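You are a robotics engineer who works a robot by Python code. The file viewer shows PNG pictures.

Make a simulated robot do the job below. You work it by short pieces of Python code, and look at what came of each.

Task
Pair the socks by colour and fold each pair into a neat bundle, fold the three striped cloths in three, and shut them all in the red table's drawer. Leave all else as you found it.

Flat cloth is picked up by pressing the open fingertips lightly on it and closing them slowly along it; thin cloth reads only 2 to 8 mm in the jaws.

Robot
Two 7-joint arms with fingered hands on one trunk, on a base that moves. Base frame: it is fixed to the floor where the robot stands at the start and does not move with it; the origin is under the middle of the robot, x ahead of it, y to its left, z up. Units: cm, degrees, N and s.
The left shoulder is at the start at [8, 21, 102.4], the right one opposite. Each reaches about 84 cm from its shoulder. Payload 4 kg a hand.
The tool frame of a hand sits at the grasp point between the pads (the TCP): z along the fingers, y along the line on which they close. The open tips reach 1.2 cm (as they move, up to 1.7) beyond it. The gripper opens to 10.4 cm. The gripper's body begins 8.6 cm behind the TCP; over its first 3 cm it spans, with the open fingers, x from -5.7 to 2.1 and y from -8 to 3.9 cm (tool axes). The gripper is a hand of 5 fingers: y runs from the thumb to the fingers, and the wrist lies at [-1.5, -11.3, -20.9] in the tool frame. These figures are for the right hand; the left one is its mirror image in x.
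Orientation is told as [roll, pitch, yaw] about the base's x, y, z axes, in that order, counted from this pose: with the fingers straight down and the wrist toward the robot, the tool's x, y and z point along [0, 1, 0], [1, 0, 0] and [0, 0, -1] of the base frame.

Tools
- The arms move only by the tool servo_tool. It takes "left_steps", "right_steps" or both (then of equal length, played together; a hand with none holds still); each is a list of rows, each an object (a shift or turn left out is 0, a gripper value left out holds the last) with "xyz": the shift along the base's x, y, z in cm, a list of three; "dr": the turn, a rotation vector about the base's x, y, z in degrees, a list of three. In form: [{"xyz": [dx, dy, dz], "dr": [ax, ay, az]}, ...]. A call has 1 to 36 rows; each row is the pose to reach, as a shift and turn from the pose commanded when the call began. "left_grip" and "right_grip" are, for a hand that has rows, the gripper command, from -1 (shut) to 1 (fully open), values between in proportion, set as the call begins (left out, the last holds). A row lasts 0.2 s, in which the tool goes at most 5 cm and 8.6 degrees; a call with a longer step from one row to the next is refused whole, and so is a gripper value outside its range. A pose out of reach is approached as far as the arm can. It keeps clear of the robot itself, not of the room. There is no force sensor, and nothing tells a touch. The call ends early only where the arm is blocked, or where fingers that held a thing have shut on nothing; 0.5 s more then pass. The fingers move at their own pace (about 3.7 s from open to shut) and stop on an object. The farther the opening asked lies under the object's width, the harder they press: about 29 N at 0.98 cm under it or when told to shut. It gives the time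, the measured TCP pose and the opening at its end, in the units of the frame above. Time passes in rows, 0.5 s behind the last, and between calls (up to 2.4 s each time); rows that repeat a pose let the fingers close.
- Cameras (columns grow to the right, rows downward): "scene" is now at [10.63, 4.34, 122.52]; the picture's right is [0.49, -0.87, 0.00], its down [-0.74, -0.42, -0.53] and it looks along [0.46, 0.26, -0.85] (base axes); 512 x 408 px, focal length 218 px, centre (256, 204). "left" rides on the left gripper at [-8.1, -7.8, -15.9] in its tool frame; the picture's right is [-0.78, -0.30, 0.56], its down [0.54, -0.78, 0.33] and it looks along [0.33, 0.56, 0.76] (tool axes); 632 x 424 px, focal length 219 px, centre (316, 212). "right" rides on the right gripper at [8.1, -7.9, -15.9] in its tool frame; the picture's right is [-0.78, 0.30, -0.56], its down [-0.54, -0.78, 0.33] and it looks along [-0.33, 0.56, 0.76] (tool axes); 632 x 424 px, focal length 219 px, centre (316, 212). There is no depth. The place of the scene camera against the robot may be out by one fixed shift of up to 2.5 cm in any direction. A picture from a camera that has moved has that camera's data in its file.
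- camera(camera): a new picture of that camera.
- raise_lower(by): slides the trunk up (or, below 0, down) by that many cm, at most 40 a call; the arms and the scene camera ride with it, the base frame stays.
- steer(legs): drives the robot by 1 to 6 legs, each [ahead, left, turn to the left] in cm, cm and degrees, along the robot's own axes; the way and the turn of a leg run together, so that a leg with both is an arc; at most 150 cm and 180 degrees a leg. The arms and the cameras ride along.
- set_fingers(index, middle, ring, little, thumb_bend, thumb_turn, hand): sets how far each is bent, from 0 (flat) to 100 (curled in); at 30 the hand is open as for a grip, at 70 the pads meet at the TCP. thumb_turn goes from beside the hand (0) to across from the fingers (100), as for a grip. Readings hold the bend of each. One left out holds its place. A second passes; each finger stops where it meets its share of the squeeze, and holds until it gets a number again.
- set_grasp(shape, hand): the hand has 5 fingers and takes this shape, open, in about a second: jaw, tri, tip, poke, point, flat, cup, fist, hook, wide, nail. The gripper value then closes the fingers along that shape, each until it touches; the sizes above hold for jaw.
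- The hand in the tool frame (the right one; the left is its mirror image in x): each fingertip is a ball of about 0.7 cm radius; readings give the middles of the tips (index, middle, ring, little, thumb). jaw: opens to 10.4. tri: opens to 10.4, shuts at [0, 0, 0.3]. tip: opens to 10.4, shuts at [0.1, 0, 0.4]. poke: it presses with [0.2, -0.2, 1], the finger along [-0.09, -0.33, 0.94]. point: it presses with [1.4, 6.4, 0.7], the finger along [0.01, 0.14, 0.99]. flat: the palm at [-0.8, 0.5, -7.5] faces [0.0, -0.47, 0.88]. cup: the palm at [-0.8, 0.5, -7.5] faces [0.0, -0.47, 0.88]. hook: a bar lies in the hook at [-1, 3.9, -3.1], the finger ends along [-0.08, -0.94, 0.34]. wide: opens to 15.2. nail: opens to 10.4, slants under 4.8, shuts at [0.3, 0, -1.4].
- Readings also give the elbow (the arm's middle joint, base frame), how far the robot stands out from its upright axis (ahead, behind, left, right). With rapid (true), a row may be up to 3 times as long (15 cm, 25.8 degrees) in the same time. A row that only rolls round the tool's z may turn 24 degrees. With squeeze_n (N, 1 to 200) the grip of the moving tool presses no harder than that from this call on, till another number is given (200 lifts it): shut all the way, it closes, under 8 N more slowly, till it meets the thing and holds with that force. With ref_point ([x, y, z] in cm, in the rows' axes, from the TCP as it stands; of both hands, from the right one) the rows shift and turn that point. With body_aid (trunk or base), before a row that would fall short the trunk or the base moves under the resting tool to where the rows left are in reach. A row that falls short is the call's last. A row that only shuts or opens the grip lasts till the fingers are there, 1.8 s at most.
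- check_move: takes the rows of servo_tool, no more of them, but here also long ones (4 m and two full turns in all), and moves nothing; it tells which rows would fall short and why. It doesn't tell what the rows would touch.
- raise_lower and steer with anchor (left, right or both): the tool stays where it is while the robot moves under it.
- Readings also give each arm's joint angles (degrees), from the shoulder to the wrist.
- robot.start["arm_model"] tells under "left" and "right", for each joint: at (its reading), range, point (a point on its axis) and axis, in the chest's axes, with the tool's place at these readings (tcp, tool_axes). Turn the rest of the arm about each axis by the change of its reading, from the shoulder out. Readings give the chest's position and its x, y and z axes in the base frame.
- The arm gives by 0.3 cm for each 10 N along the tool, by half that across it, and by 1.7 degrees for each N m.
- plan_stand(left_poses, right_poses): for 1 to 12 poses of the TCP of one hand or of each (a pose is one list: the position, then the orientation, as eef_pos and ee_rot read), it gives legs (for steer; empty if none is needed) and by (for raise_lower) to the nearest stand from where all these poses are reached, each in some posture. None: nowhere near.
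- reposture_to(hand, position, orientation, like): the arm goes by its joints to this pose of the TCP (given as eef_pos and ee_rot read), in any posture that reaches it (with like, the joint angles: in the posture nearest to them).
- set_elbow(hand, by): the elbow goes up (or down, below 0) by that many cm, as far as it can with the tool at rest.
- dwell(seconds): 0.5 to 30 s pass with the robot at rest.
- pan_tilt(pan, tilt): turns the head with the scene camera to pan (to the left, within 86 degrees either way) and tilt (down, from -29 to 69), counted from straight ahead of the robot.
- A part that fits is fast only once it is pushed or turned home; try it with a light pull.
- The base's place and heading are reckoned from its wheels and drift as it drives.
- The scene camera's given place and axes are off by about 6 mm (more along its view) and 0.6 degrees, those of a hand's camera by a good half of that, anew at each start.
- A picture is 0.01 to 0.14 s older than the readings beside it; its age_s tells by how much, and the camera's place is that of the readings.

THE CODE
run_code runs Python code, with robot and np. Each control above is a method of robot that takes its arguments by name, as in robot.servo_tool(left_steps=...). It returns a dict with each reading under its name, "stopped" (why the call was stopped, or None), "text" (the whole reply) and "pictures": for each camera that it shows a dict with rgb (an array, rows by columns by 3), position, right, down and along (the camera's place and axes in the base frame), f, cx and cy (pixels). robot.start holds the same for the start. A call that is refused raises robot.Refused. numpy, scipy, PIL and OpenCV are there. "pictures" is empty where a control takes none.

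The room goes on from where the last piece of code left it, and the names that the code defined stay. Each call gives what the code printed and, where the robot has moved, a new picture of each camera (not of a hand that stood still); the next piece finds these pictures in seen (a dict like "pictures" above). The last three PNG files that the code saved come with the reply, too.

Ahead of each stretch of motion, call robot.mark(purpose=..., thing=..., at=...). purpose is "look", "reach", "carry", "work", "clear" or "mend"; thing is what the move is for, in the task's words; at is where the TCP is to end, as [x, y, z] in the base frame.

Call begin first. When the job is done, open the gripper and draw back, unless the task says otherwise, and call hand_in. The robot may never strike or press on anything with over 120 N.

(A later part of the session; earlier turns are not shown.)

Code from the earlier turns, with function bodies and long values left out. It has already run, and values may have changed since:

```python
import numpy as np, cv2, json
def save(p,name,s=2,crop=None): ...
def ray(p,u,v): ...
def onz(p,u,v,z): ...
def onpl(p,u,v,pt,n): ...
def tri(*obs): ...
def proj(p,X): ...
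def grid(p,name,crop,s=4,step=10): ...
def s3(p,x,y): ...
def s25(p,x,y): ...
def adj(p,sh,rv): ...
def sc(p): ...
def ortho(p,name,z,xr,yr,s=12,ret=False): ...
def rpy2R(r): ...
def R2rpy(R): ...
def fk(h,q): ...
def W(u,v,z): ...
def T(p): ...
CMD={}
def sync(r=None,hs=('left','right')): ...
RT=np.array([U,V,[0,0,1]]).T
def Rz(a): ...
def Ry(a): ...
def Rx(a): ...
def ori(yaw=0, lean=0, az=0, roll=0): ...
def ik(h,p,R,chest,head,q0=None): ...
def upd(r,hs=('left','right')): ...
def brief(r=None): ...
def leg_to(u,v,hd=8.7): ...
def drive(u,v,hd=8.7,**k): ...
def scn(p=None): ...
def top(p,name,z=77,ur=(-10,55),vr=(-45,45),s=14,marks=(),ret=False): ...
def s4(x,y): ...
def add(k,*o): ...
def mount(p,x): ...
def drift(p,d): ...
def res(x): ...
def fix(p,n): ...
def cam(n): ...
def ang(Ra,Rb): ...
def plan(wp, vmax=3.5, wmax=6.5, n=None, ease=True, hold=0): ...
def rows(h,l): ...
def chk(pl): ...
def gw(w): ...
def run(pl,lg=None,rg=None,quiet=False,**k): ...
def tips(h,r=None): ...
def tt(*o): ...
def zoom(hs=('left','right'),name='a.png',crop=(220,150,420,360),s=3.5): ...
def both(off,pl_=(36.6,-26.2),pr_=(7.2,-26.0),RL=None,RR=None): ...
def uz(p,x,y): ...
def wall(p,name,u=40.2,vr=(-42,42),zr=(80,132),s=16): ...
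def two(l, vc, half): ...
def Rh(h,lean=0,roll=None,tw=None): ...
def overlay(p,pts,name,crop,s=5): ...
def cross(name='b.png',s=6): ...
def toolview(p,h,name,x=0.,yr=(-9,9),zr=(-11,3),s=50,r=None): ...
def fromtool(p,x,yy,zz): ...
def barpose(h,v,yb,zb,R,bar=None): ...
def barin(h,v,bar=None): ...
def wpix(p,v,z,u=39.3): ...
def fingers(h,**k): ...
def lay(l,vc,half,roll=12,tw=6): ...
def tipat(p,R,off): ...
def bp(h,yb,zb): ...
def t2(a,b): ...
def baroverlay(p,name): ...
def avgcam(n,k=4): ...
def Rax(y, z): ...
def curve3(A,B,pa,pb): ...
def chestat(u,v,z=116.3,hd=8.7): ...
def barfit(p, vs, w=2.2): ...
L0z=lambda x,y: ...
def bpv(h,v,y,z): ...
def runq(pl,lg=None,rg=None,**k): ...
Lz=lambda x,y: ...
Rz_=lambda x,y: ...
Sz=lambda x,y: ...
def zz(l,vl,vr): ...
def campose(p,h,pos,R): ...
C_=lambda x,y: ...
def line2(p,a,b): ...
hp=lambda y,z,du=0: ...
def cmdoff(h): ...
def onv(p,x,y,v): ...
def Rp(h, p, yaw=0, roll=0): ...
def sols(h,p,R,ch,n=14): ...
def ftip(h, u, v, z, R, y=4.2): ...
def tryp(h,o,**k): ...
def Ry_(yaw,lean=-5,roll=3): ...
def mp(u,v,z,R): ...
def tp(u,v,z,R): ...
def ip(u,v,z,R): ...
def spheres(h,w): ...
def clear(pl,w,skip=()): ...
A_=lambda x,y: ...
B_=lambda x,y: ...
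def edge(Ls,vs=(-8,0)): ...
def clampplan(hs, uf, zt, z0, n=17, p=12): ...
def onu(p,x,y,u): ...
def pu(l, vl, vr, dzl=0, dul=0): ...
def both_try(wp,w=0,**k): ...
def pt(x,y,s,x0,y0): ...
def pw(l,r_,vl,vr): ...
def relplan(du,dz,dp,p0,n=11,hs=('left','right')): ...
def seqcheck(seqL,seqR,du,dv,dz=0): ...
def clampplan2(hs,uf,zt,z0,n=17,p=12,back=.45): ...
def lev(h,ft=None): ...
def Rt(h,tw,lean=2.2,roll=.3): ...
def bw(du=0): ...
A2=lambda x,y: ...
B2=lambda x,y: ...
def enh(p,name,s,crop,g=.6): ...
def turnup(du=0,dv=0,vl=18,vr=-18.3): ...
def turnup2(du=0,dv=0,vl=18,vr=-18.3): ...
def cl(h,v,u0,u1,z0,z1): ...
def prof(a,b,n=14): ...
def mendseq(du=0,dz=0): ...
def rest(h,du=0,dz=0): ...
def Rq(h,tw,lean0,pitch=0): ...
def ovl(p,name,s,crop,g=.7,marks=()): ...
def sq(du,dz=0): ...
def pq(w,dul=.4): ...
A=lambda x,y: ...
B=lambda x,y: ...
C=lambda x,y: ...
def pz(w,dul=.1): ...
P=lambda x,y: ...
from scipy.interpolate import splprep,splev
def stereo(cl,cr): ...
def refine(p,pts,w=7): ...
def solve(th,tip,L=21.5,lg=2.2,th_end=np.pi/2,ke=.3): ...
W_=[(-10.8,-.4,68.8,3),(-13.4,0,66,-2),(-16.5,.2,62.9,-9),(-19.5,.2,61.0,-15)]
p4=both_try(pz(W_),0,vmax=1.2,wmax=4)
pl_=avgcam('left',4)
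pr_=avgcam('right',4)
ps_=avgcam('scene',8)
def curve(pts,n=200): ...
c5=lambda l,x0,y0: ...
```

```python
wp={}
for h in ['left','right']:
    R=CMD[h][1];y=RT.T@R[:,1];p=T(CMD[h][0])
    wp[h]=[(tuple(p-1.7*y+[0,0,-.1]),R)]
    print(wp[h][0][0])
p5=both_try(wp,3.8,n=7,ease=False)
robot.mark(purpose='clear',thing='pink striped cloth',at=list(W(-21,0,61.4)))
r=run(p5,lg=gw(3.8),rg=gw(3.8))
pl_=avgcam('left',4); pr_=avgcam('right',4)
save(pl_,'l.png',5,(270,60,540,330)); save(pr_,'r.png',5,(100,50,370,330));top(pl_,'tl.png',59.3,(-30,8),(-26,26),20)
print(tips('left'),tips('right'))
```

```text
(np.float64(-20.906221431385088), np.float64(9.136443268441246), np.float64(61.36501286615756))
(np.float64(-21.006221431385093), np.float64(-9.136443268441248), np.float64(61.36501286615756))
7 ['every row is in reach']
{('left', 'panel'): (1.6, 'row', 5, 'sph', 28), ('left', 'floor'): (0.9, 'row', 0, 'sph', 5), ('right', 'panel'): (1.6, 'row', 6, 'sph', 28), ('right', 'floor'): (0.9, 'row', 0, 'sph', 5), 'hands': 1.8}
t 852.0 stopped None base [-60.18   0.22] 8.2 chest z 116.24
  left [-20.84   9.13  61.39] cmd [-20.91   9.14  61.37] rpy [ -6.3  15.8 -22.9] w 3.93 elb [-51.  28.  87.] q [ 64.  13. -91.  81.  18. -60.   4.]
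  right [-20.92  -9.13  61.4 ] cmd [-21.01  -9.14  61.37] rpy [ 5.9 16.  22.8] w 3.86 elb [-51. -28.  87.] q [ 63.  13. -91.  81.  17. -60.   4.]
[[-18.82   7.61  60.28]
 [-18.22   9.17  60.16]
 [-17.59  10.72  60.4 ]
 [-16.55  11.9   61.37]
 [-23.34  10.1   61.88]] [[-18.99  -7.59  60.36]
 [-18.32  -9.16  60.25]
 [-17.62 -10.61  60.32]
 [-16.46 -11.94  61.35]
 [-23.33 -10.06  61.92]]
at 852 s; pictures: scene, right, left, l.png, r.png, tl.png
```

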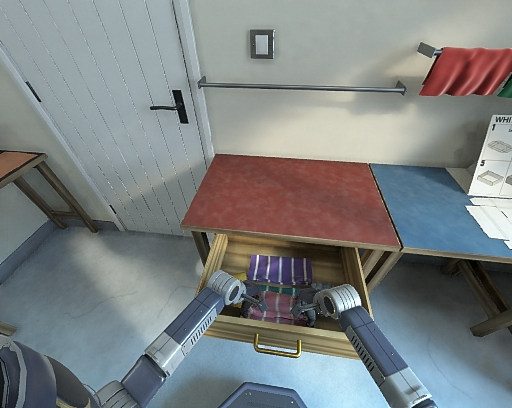

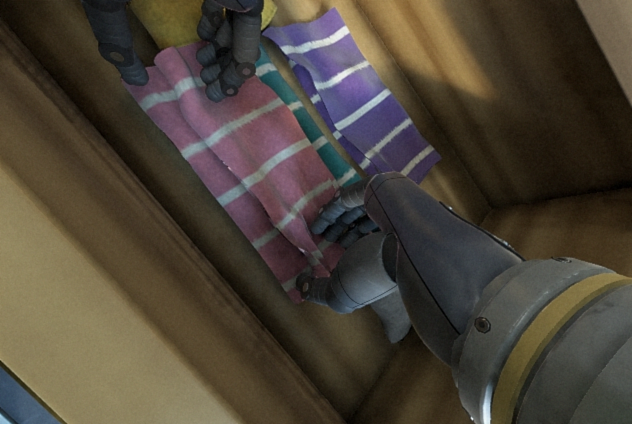

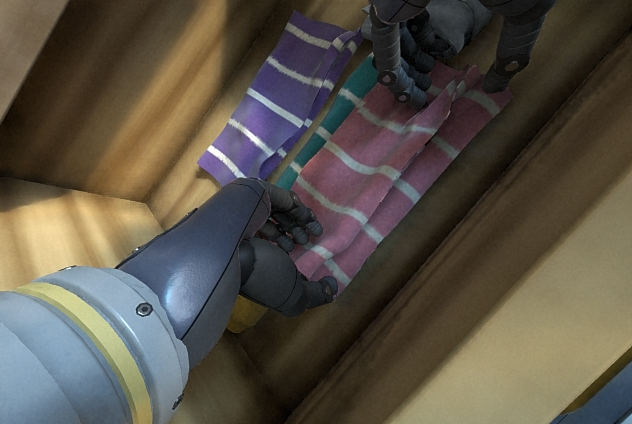

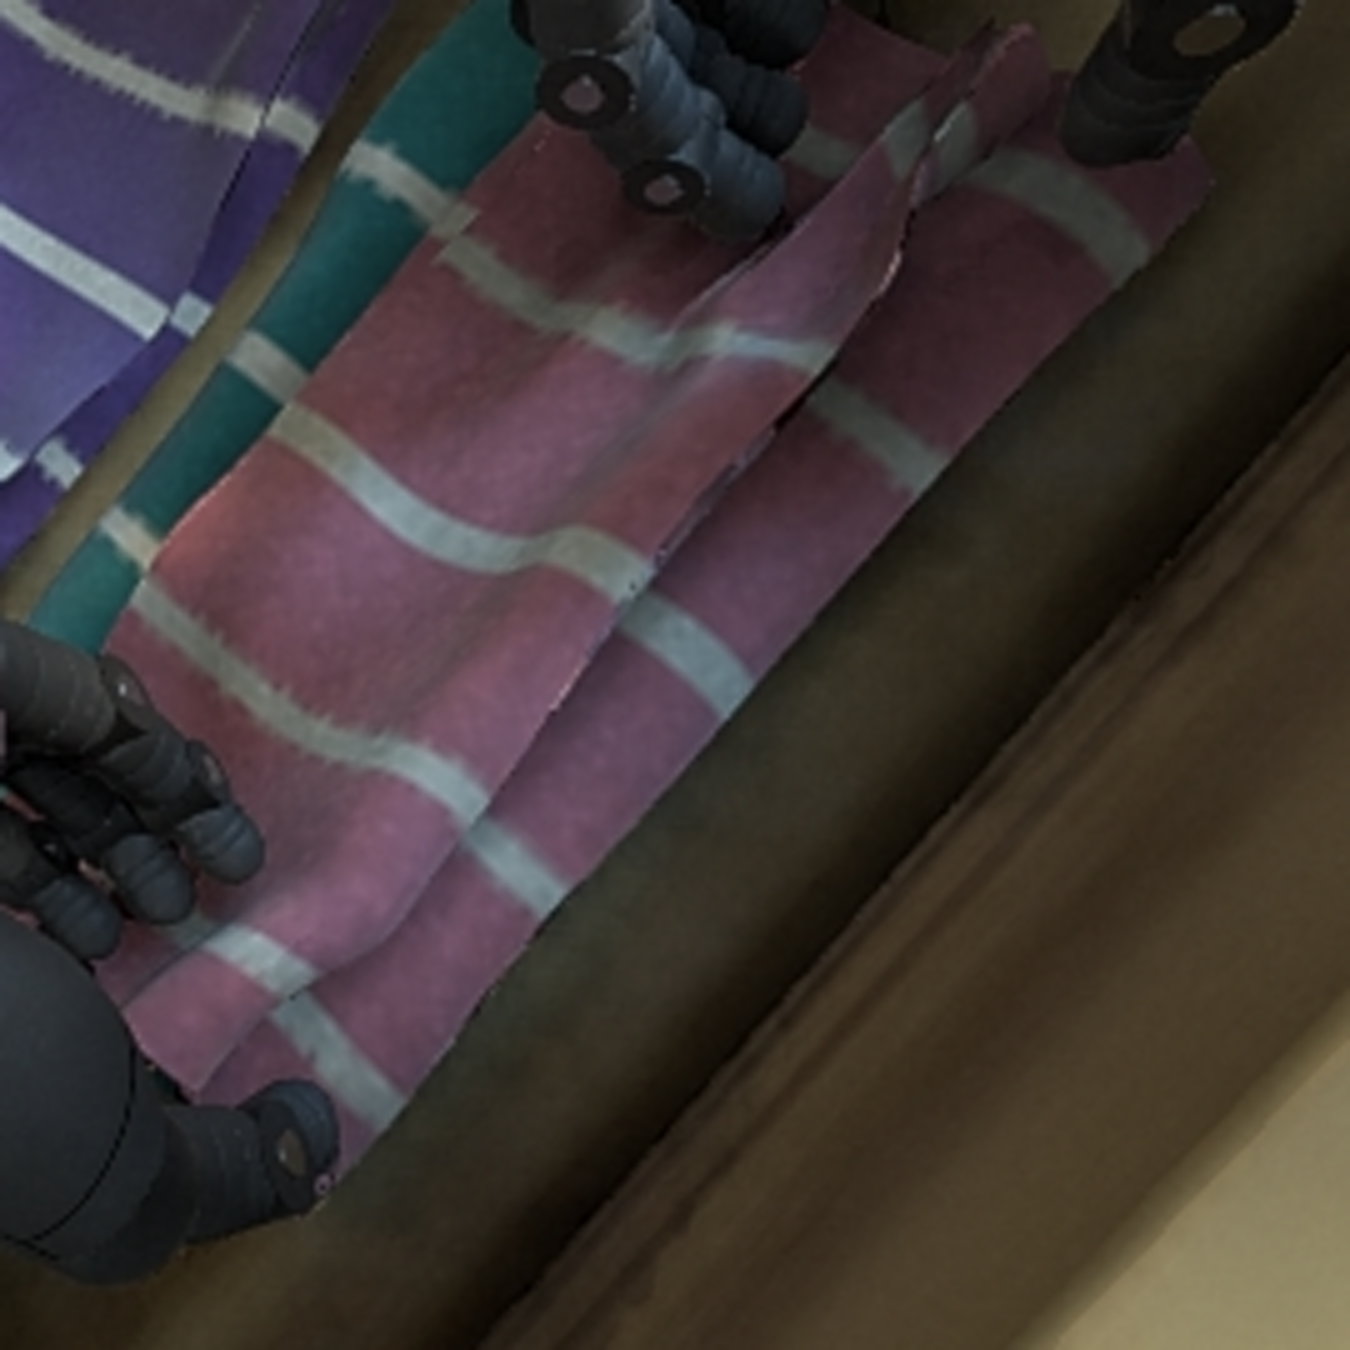

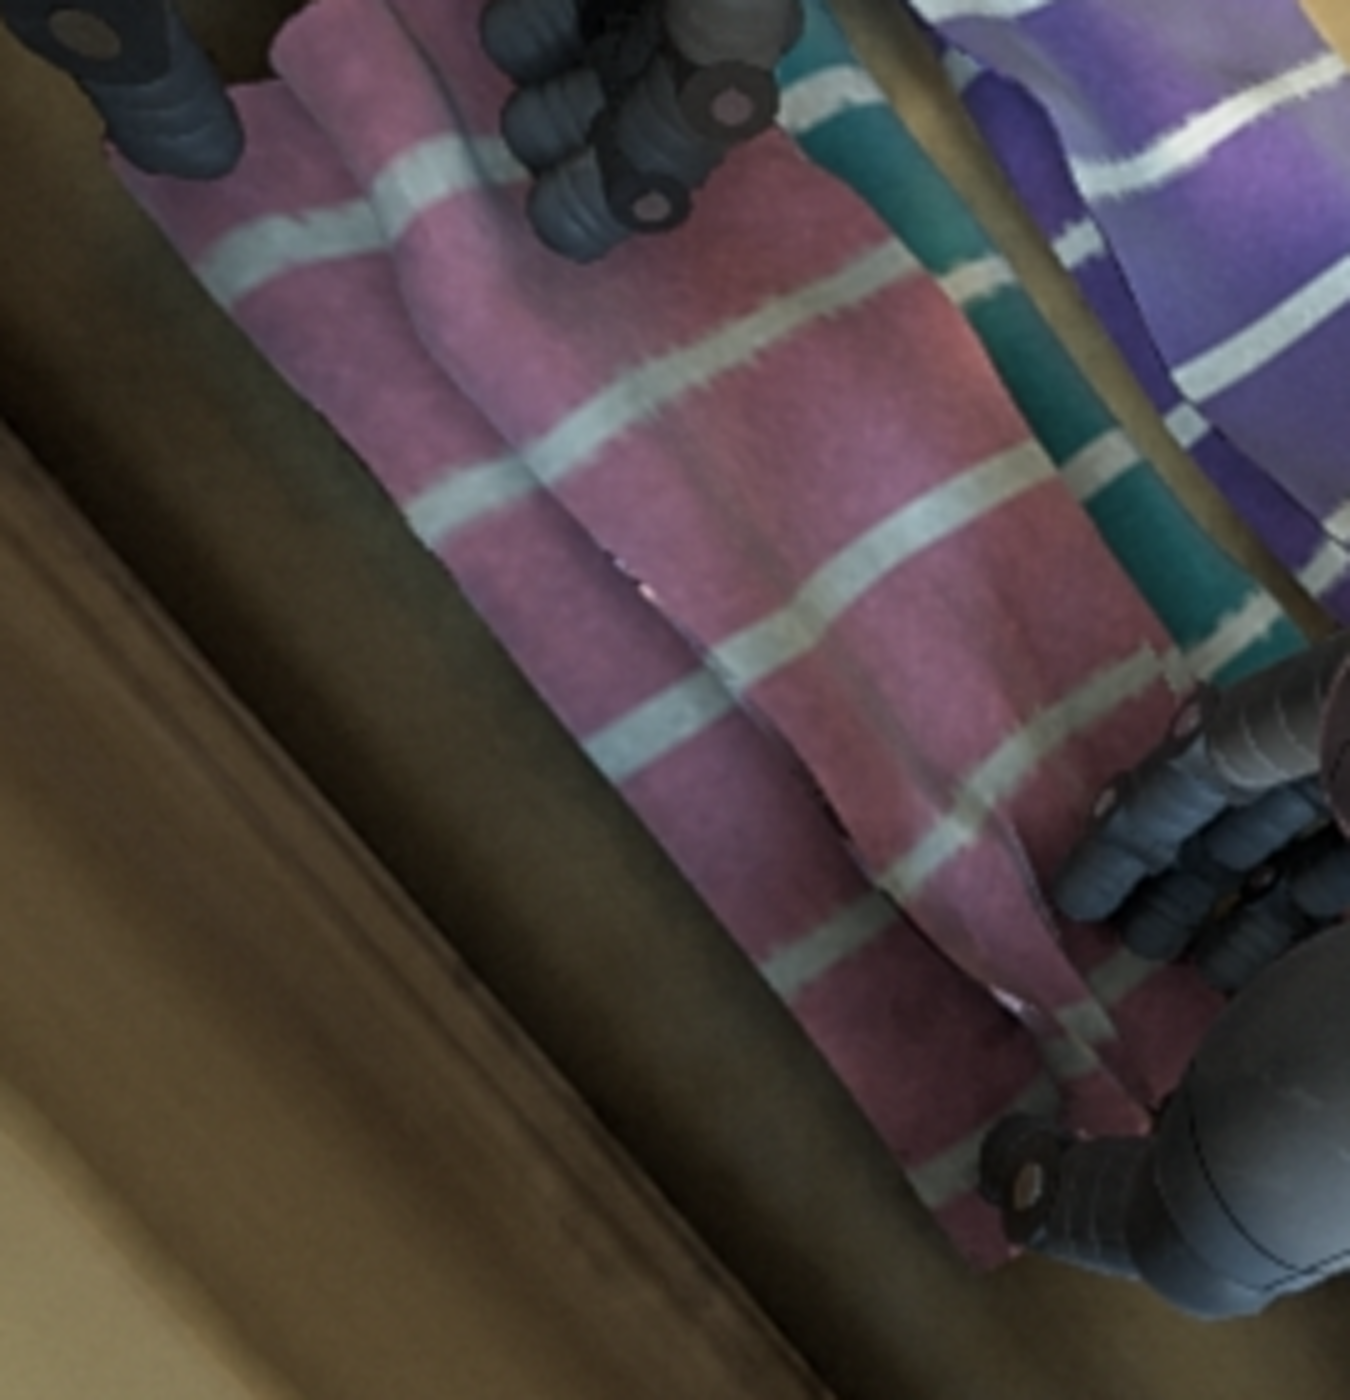

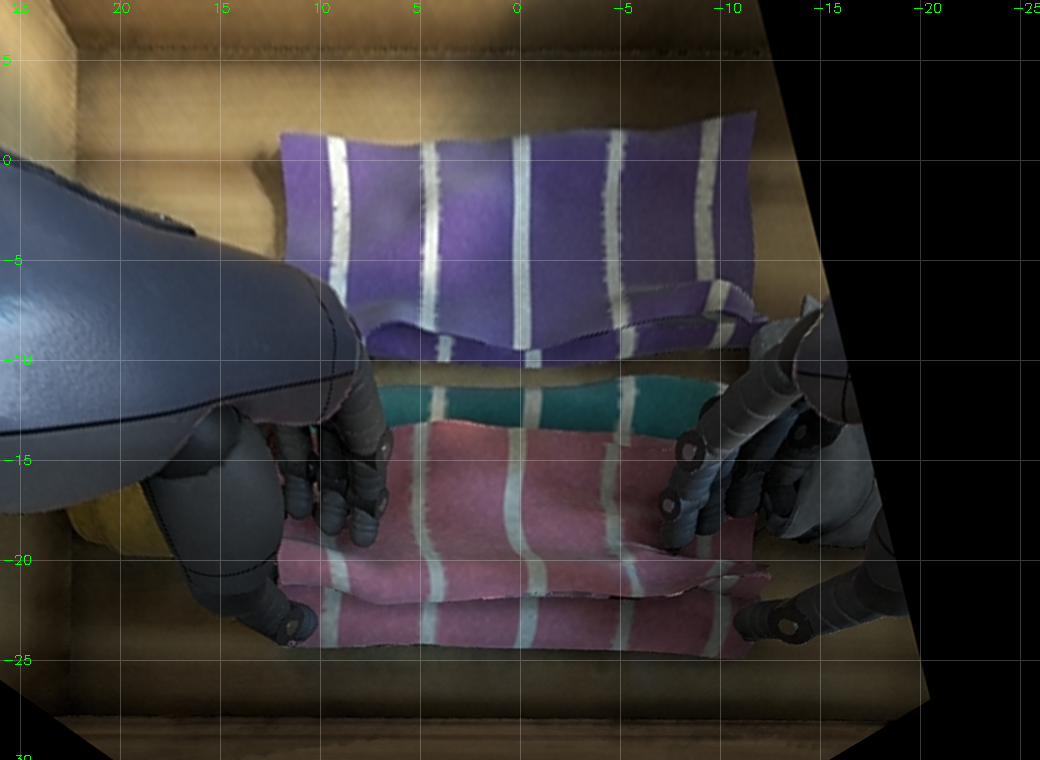

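```python
pl_=avgcam('left',8); pr_=avgcam('right',8)
enh(pl_,'l.png',11,(390,35,520,165),.7); enh(pr_,'r.png',11,(115,15,245,145),.7); enh(pr_,'r2.png',11,(245,190,365,310),.7)
```

```text
at 852 s; pictures: l.png, r.png, r2.png
```

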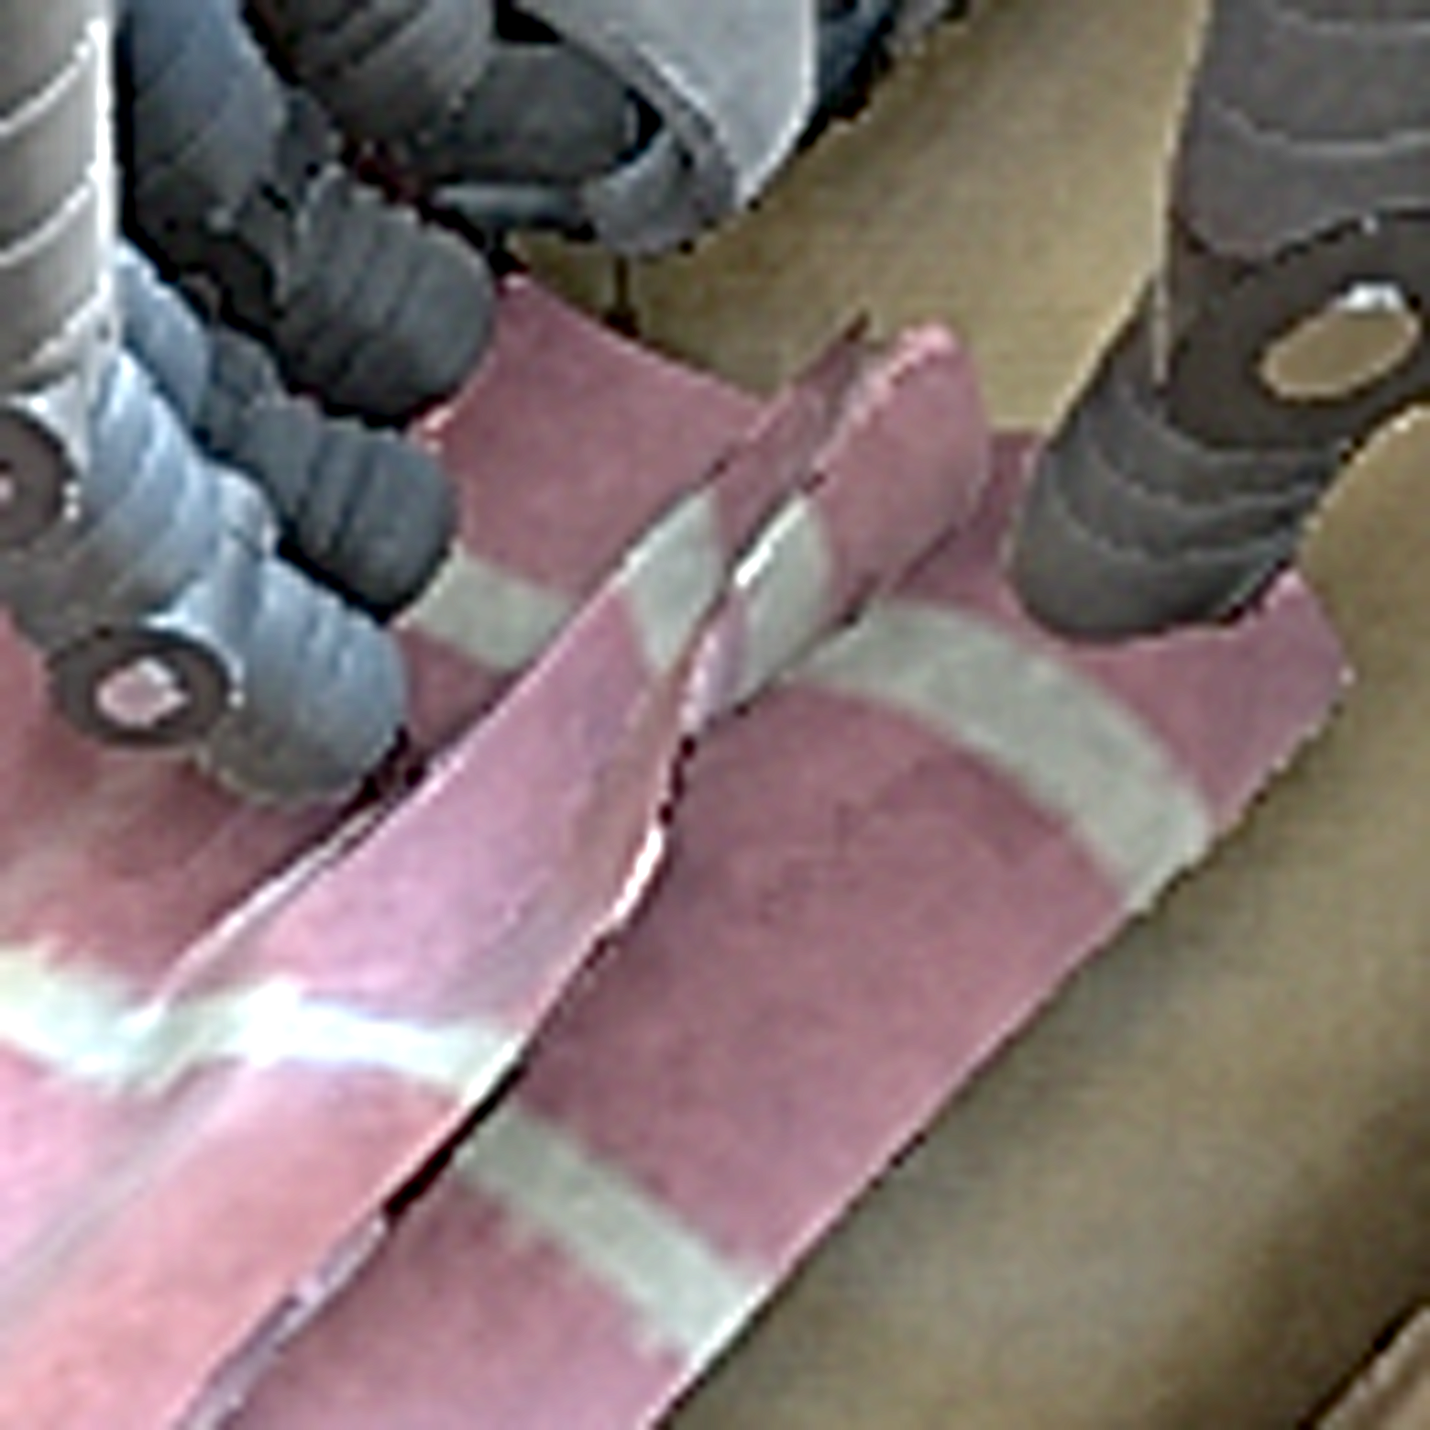

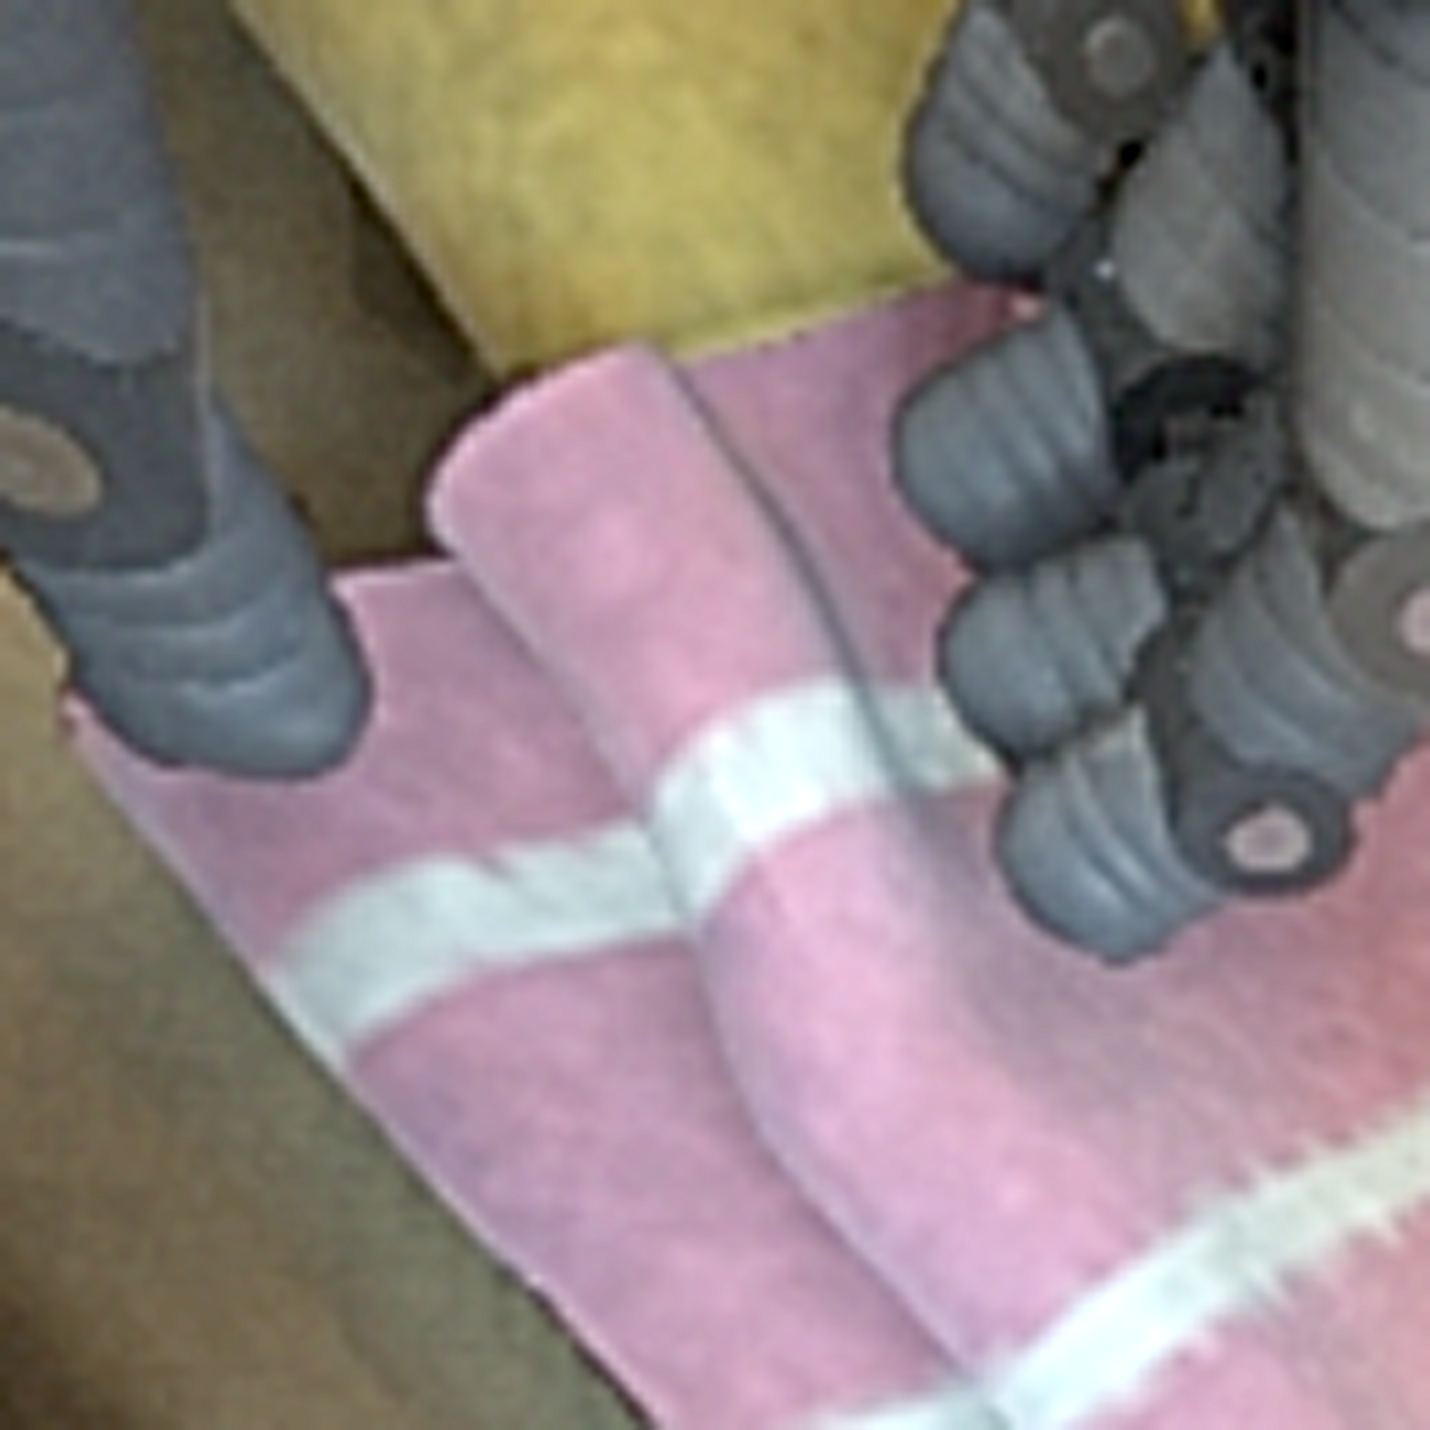

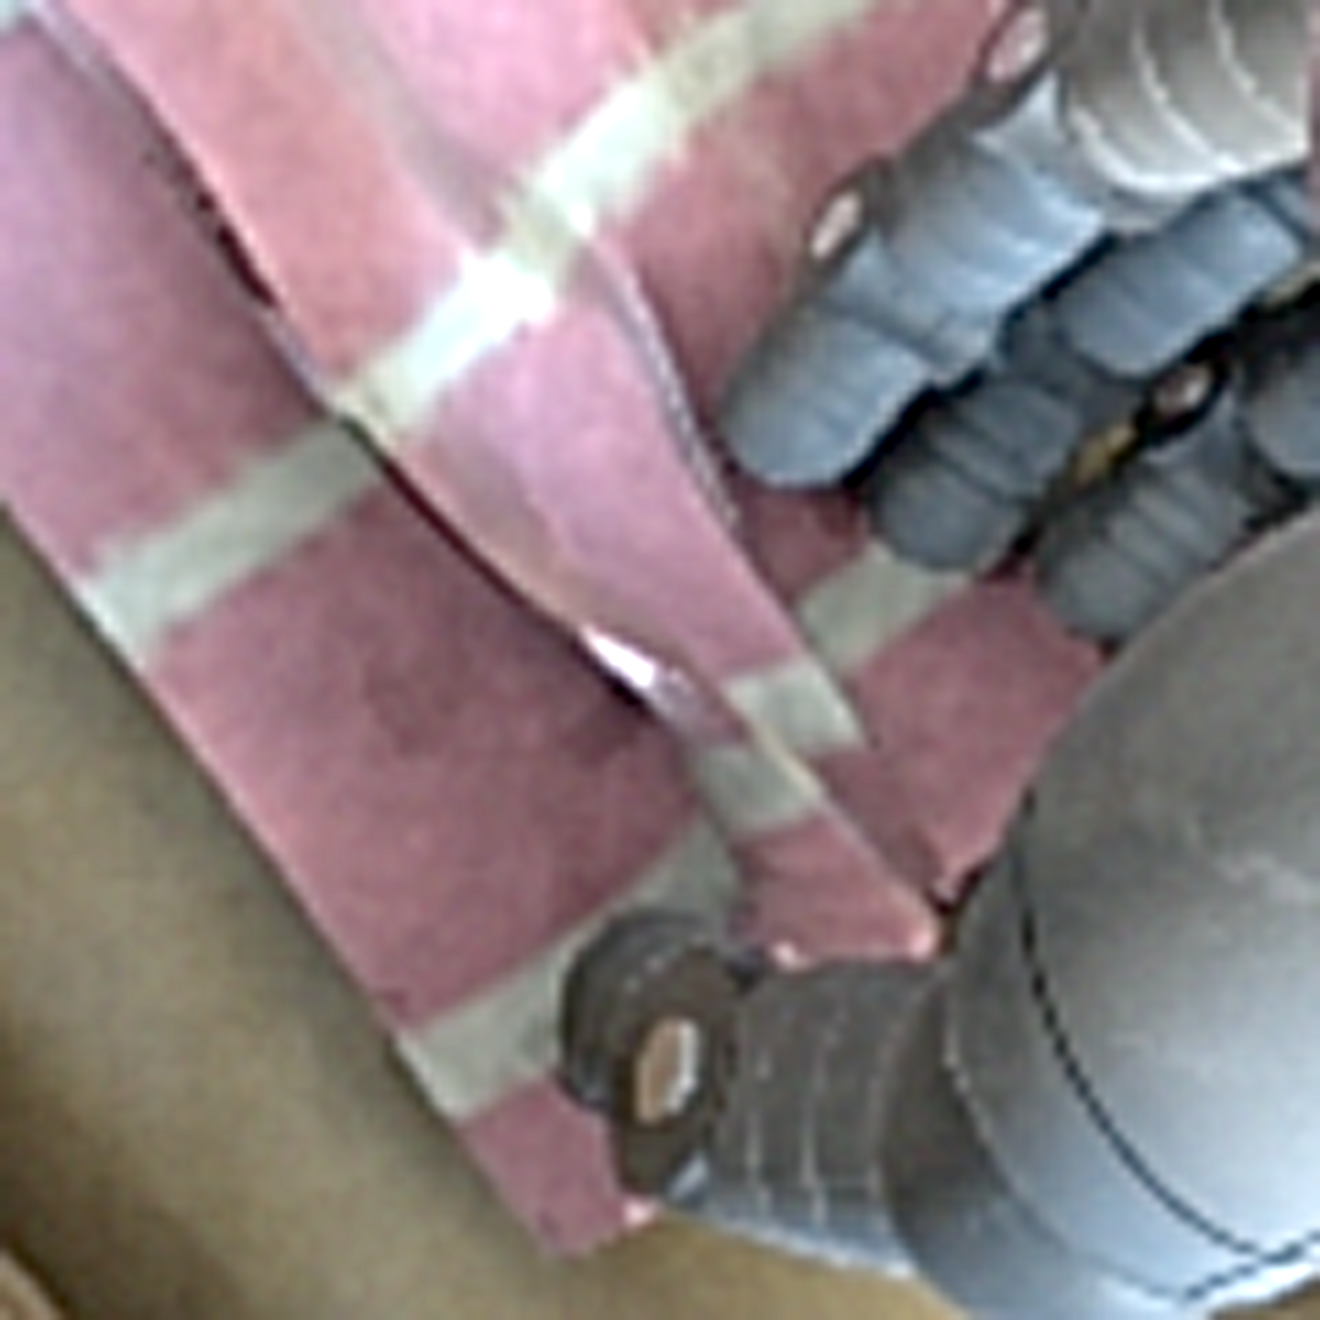

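```python
A=lambda x,y:pt(x,y,11,390,35);B_=lambda x,y:pt(x,y,11,245,190)
for n,a,b in [('r1 corner',(930,330),(930,935)),('s5 r1',(770,540),(770,750)),('s5 r2',(665,530),(840,700)),('s5 base',(780,680),(715,800)),('s4 crease',(500,1070),(365,420)),('s4 r2',(150,1040),(560,215)),('s4 mid',(290,1020),(500,290)),('s5 free',(1180,865),(430,1070)),('s4 free',(725,1340),(115,620))]:
    x,e=tt((pl_,*A(*a)),(pr_,*B_(*b)));print(n,x.round(1),e)
for a,b in [([(285,420),(360,480),(430,530),(500,555),(570,545),(635,585)],[(1040,458),(950,502),(870,555),(815,610),(770,645),(730,672)]),
            ([(145,595),(220,665),(300,730),(370,755),(430,770),(475,808)],[(910,255),(810,300),(700,365),(620,405),(570,440),(540,465)])]:
    S=stereo(refine(pl_,c5(a,270,60),5),refine(pr_,c5(b,100,50),5));s=np.r_[0,np.cumsum(np.linalg.norm(np.diff(S[:,:3],axis=0),axis=1))]
    print(np.c_[S,s].round(1))
import os,glob
print(sorted(glob.glob('*.png')))
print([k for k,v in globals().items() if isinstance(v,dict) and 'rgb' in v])
```

```text
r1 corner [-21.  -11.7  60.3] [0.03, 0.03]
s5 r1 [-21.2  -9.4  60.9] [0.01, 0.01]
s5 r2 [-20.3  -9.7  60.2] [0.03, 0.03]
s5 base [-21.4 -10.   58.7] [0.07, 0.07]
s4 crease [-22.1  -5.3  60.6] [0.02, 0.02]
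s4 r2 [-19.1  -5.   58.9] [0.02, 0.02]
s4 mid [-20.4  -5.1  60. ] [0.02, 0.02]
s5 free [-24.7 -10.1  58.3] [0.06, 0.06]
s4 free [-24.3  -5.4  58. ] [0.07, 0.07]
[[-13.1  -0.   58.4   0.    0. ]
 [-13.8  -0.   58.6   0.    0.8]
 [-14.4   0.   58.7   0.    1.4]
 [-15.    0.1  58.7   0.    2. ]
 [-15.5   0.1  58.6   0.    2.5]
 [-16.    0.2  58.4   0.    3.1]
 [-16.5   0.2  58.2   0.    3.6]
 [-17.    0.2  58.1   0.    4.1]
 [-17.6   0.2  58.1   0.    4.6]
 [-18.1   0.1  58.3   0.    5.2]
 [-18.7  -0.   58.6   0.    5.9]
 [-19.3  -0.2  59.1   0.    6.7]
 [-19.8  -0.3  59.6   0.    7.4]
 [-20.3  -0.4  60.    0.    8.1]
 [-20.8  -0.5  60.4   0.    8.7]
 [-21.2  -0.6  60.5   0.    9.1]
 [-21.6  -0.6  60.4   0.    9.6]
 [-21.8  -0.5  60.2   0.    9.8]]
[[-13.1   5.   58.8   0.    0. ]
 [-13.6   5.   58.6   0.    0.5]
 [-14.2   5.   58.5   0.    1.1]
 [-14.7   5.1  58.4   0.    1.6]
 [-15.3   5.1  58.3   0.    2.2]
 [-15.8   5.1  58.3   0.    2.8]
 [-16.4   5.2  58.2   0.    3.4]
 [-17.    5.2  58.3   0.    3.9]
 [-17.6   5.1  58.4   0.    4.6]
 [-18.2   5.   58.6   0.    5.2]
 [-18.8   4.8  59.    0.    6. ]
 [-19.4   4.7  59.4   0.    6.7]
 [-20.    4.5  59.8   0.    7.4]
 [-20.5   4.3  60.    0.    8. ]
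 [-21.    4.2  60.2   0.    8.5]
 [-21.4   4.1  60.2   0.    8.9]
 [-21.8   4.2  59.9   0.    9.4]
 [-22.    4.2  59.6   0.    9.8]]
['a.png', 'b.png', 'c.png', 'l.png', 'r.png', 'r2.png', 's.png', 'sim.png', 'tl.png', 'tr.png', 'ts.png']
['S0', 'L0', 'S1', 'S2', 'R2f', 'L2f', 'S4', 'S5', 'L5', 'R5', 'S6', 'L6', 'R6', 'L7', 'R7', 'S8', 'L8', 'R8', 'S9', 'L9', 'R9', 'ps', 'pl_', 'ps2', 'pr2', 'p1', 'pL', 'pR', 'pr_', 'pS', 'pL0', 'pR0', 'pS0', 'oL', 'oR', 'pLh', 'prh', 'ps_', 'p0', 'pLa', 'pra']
at 852 s; pictures: none, as the robot has not moved
```

```python
wp={};wp2={}
for h in ['left','right']:
    R=CMD[h][1];p=T(CMD[h][0])
    wp[h]=[(tuple(p+[-1.4,0,-.15]),R),(tuple(p+[-2.7,0,.15]),R),(tuple(p+[-2.9,0,1.6]),R),(tuple(p+[-2.2,0,4.5]),R)]
p6=both_try(wp,2.6,vmax=.9,wmax=4)
both_try(wp,3.9,vmax=.9,wmax=4)
print([np.round(T(x[0]),1) for x in p6['left']])
```

```text
10 ['every row is in reach']
{('left', 'panel'): (0.1, 'row', 5, 'sph', 23), ('left', 'floor'): (1.2, 'row', 1, 'sph', 5), ('right', 'panel'): (0.0, 'row', 5, 'sph', 23), ('right', 'floor'): (1.2, 'row', 1, 'sph', 5), 'hands': 2.9}
10 ['every row is in reach']
{('left', 'panel'): (-0.1, 'row', 5, 'sph', 20), ('left', 'floor'): (1.0, 'row', 1, 'sph', 5), ('right', 'panel'): (-0.2, 'row', 5, 'sph', 20), ('right', 'floor'): (1.0, 'row', 1, 'sph', 5), 'hands': 2.9}
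[array([-21.2,   9.1,  61.3]), array([-21.9,   9.1,  61.2]), array([-22.8,   9.1,  61.3]), array([-23.6,   9.1,  61.5]), array([-23.8,   9.1,  62.3]), array([-23.8,   9.1,  63.2]), array([-23.7,   9.1,  64.1]), array([-23.5,   9.1,  64.9]), array([-23.2,   9.1,  65.6]), array([-23.1,   9.1,  65.9])]
at 852 s; pictures: scene
```

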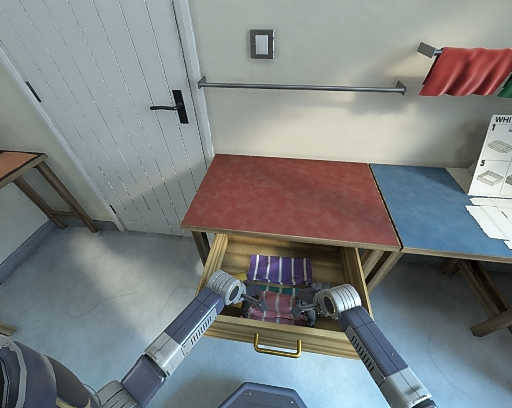

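```python
wp={}
for h in ['left','right']:
    p=T(CMD[h][0]);Q=lambda a:Rq(h,22,-2,a)
    wp[h]=[(tuple(p+[-1.4,0,-.05]),Q(-18)),(tuple(p+[-2.7,0,.25]),Q(-22)),(tuple(p+[-2.9,0,1.6]),Q(-22)),(tuple(p+[-1.8,0,5]),Q(-19)),(tuple(p+[0,0,10]),Q(-14))]
p6=both_try(wp,2.6,vmax=1.0,wmax=4)
for p,R in p6['right']:
    print(np.round([T(p+R@np.array(t)) for t in [(.6,2,.4),(-1.1,2,.4),(0,-2,.25)]],1).tolist())
```

```text
15 ['every row is in reach']
{('left', 'panel'): (0.5, 'row', 4, 'sph', 20), ('left', 'floor'): (1.2, 'row', 1, 'sph', 5), ('right', 'panel'): (0.4, 'row', 4, 'sph', 20), ('right', 'floor'): (1.2, 'row', 1, 'sph', 5), 'hands': 2.9}
[[-19.9, -7.8, 60.4], [-19.3, -9.4, 60.3], [-23.2, -9.9, 61.7]]
[[-20.7, -7.8, 60.4], [-20.1, -9.4, 60.2], [-23.9, -9.9, 61.7]]
[[-21.8, -7.8, 60.4], [-21.2, -9.4, 60.2], [-25.0, -9.9, 61.9]]
[[-22.5, -7.8, 60.8], [-21.9, -9.4, 60.5], [-25.6, -9.9, 62.3]]
[[-22.6, -7.8, 61.9], [-22.0, -9.4, 61.6], [-25.7, -9.9, 63.4]]
[[-22.4, -7.8, 62.8], [-21.9, -9.4, 62.6], [-25.6, -9.9, 64.4]]
[[-22.1, -7.8, 63.8], [-21.5, -9.4, 63.6], [-25.3, -9.9, 65.3]]
[[-21.7, -7.8, 64.7], [-21.1, -9.4, 64.5], [-24.9, -9.9, 66.2]]
[[-21.3, -7.8, 65.7], [-20.7, -9.4, 65.5], [-24.5, -9.9, 67.1]]
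[[-21.0, -7.8, 66.6], [-20.4, -9.4, 66.4], [-24.2, -9.9, 68.0]]
[[-20.7, -7.8, 67.6], [-20.0, -9.4, 67.4], [-23.9, -9.9, 68.9]]
[[-20.3, -7.8, 68.5], [-19.7, -9.4, 68.4], [-23.6, -9.9, 69.8]]
[[-19.9, -7.8, 69.5], [-19.3, -9.4, 69.3], [-23.2, -9.9, 70.7]]
[[-19.7, -7.8, 70.2], [-19.1, -9.4, 70.0], [-23.0, -9.9, 71.3]]
[[-19.6, -7.8, 70.5], [-18.9, -9.4, 70.4], [-22.9, -9.9, 71.6]]
at 852 s; pictures: scene
```

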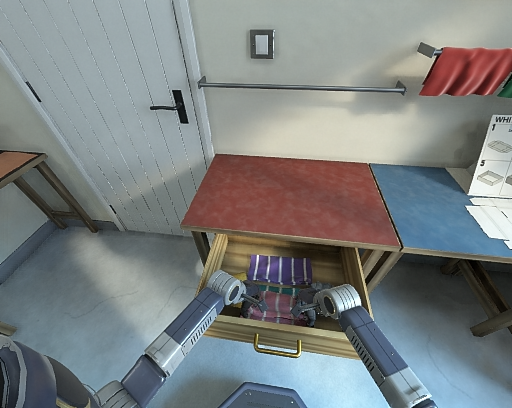

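```python
robot.mark(purpose='work',thing='pink striped cloth',at=list(W(-21,0,71.4)))
r=run(p6,lg=gw(2.6),rg=gw(2.6))
pl_=avgcam('left',6); pr_=avgcam('right',6)
save(pl_,'l.png',2); top(pl_,'tl.png',59,(-30,8),(-26,26),24);top(pr_,'tr.png',59,(-30,8),(-26,26),24)
```

```text
t 855.5 stopped None base [-60.18   0.22] 8.2 chest z 116.31
  left [-20.85   9.16  71.33] cmd [-20.91   9.14  71.37] rpy [ -5.5  15.  -22.5] w 2.38 elb [-50.  29.  88.] q [ 61.  16. -88.  99.  18. -77.   9.]
  right [-20.95  -9.17  71.43] cmd [-21.01  -9.14  71.37] rpy [ 5.7 15.3 22.6] w 2.41 elb [-50. -29.  88.] q [ 60.  16. -86.  99.  19. -77.   9.]
at 855 s; pictures: scene, right, left, l.png, tl.png, tr.png
```

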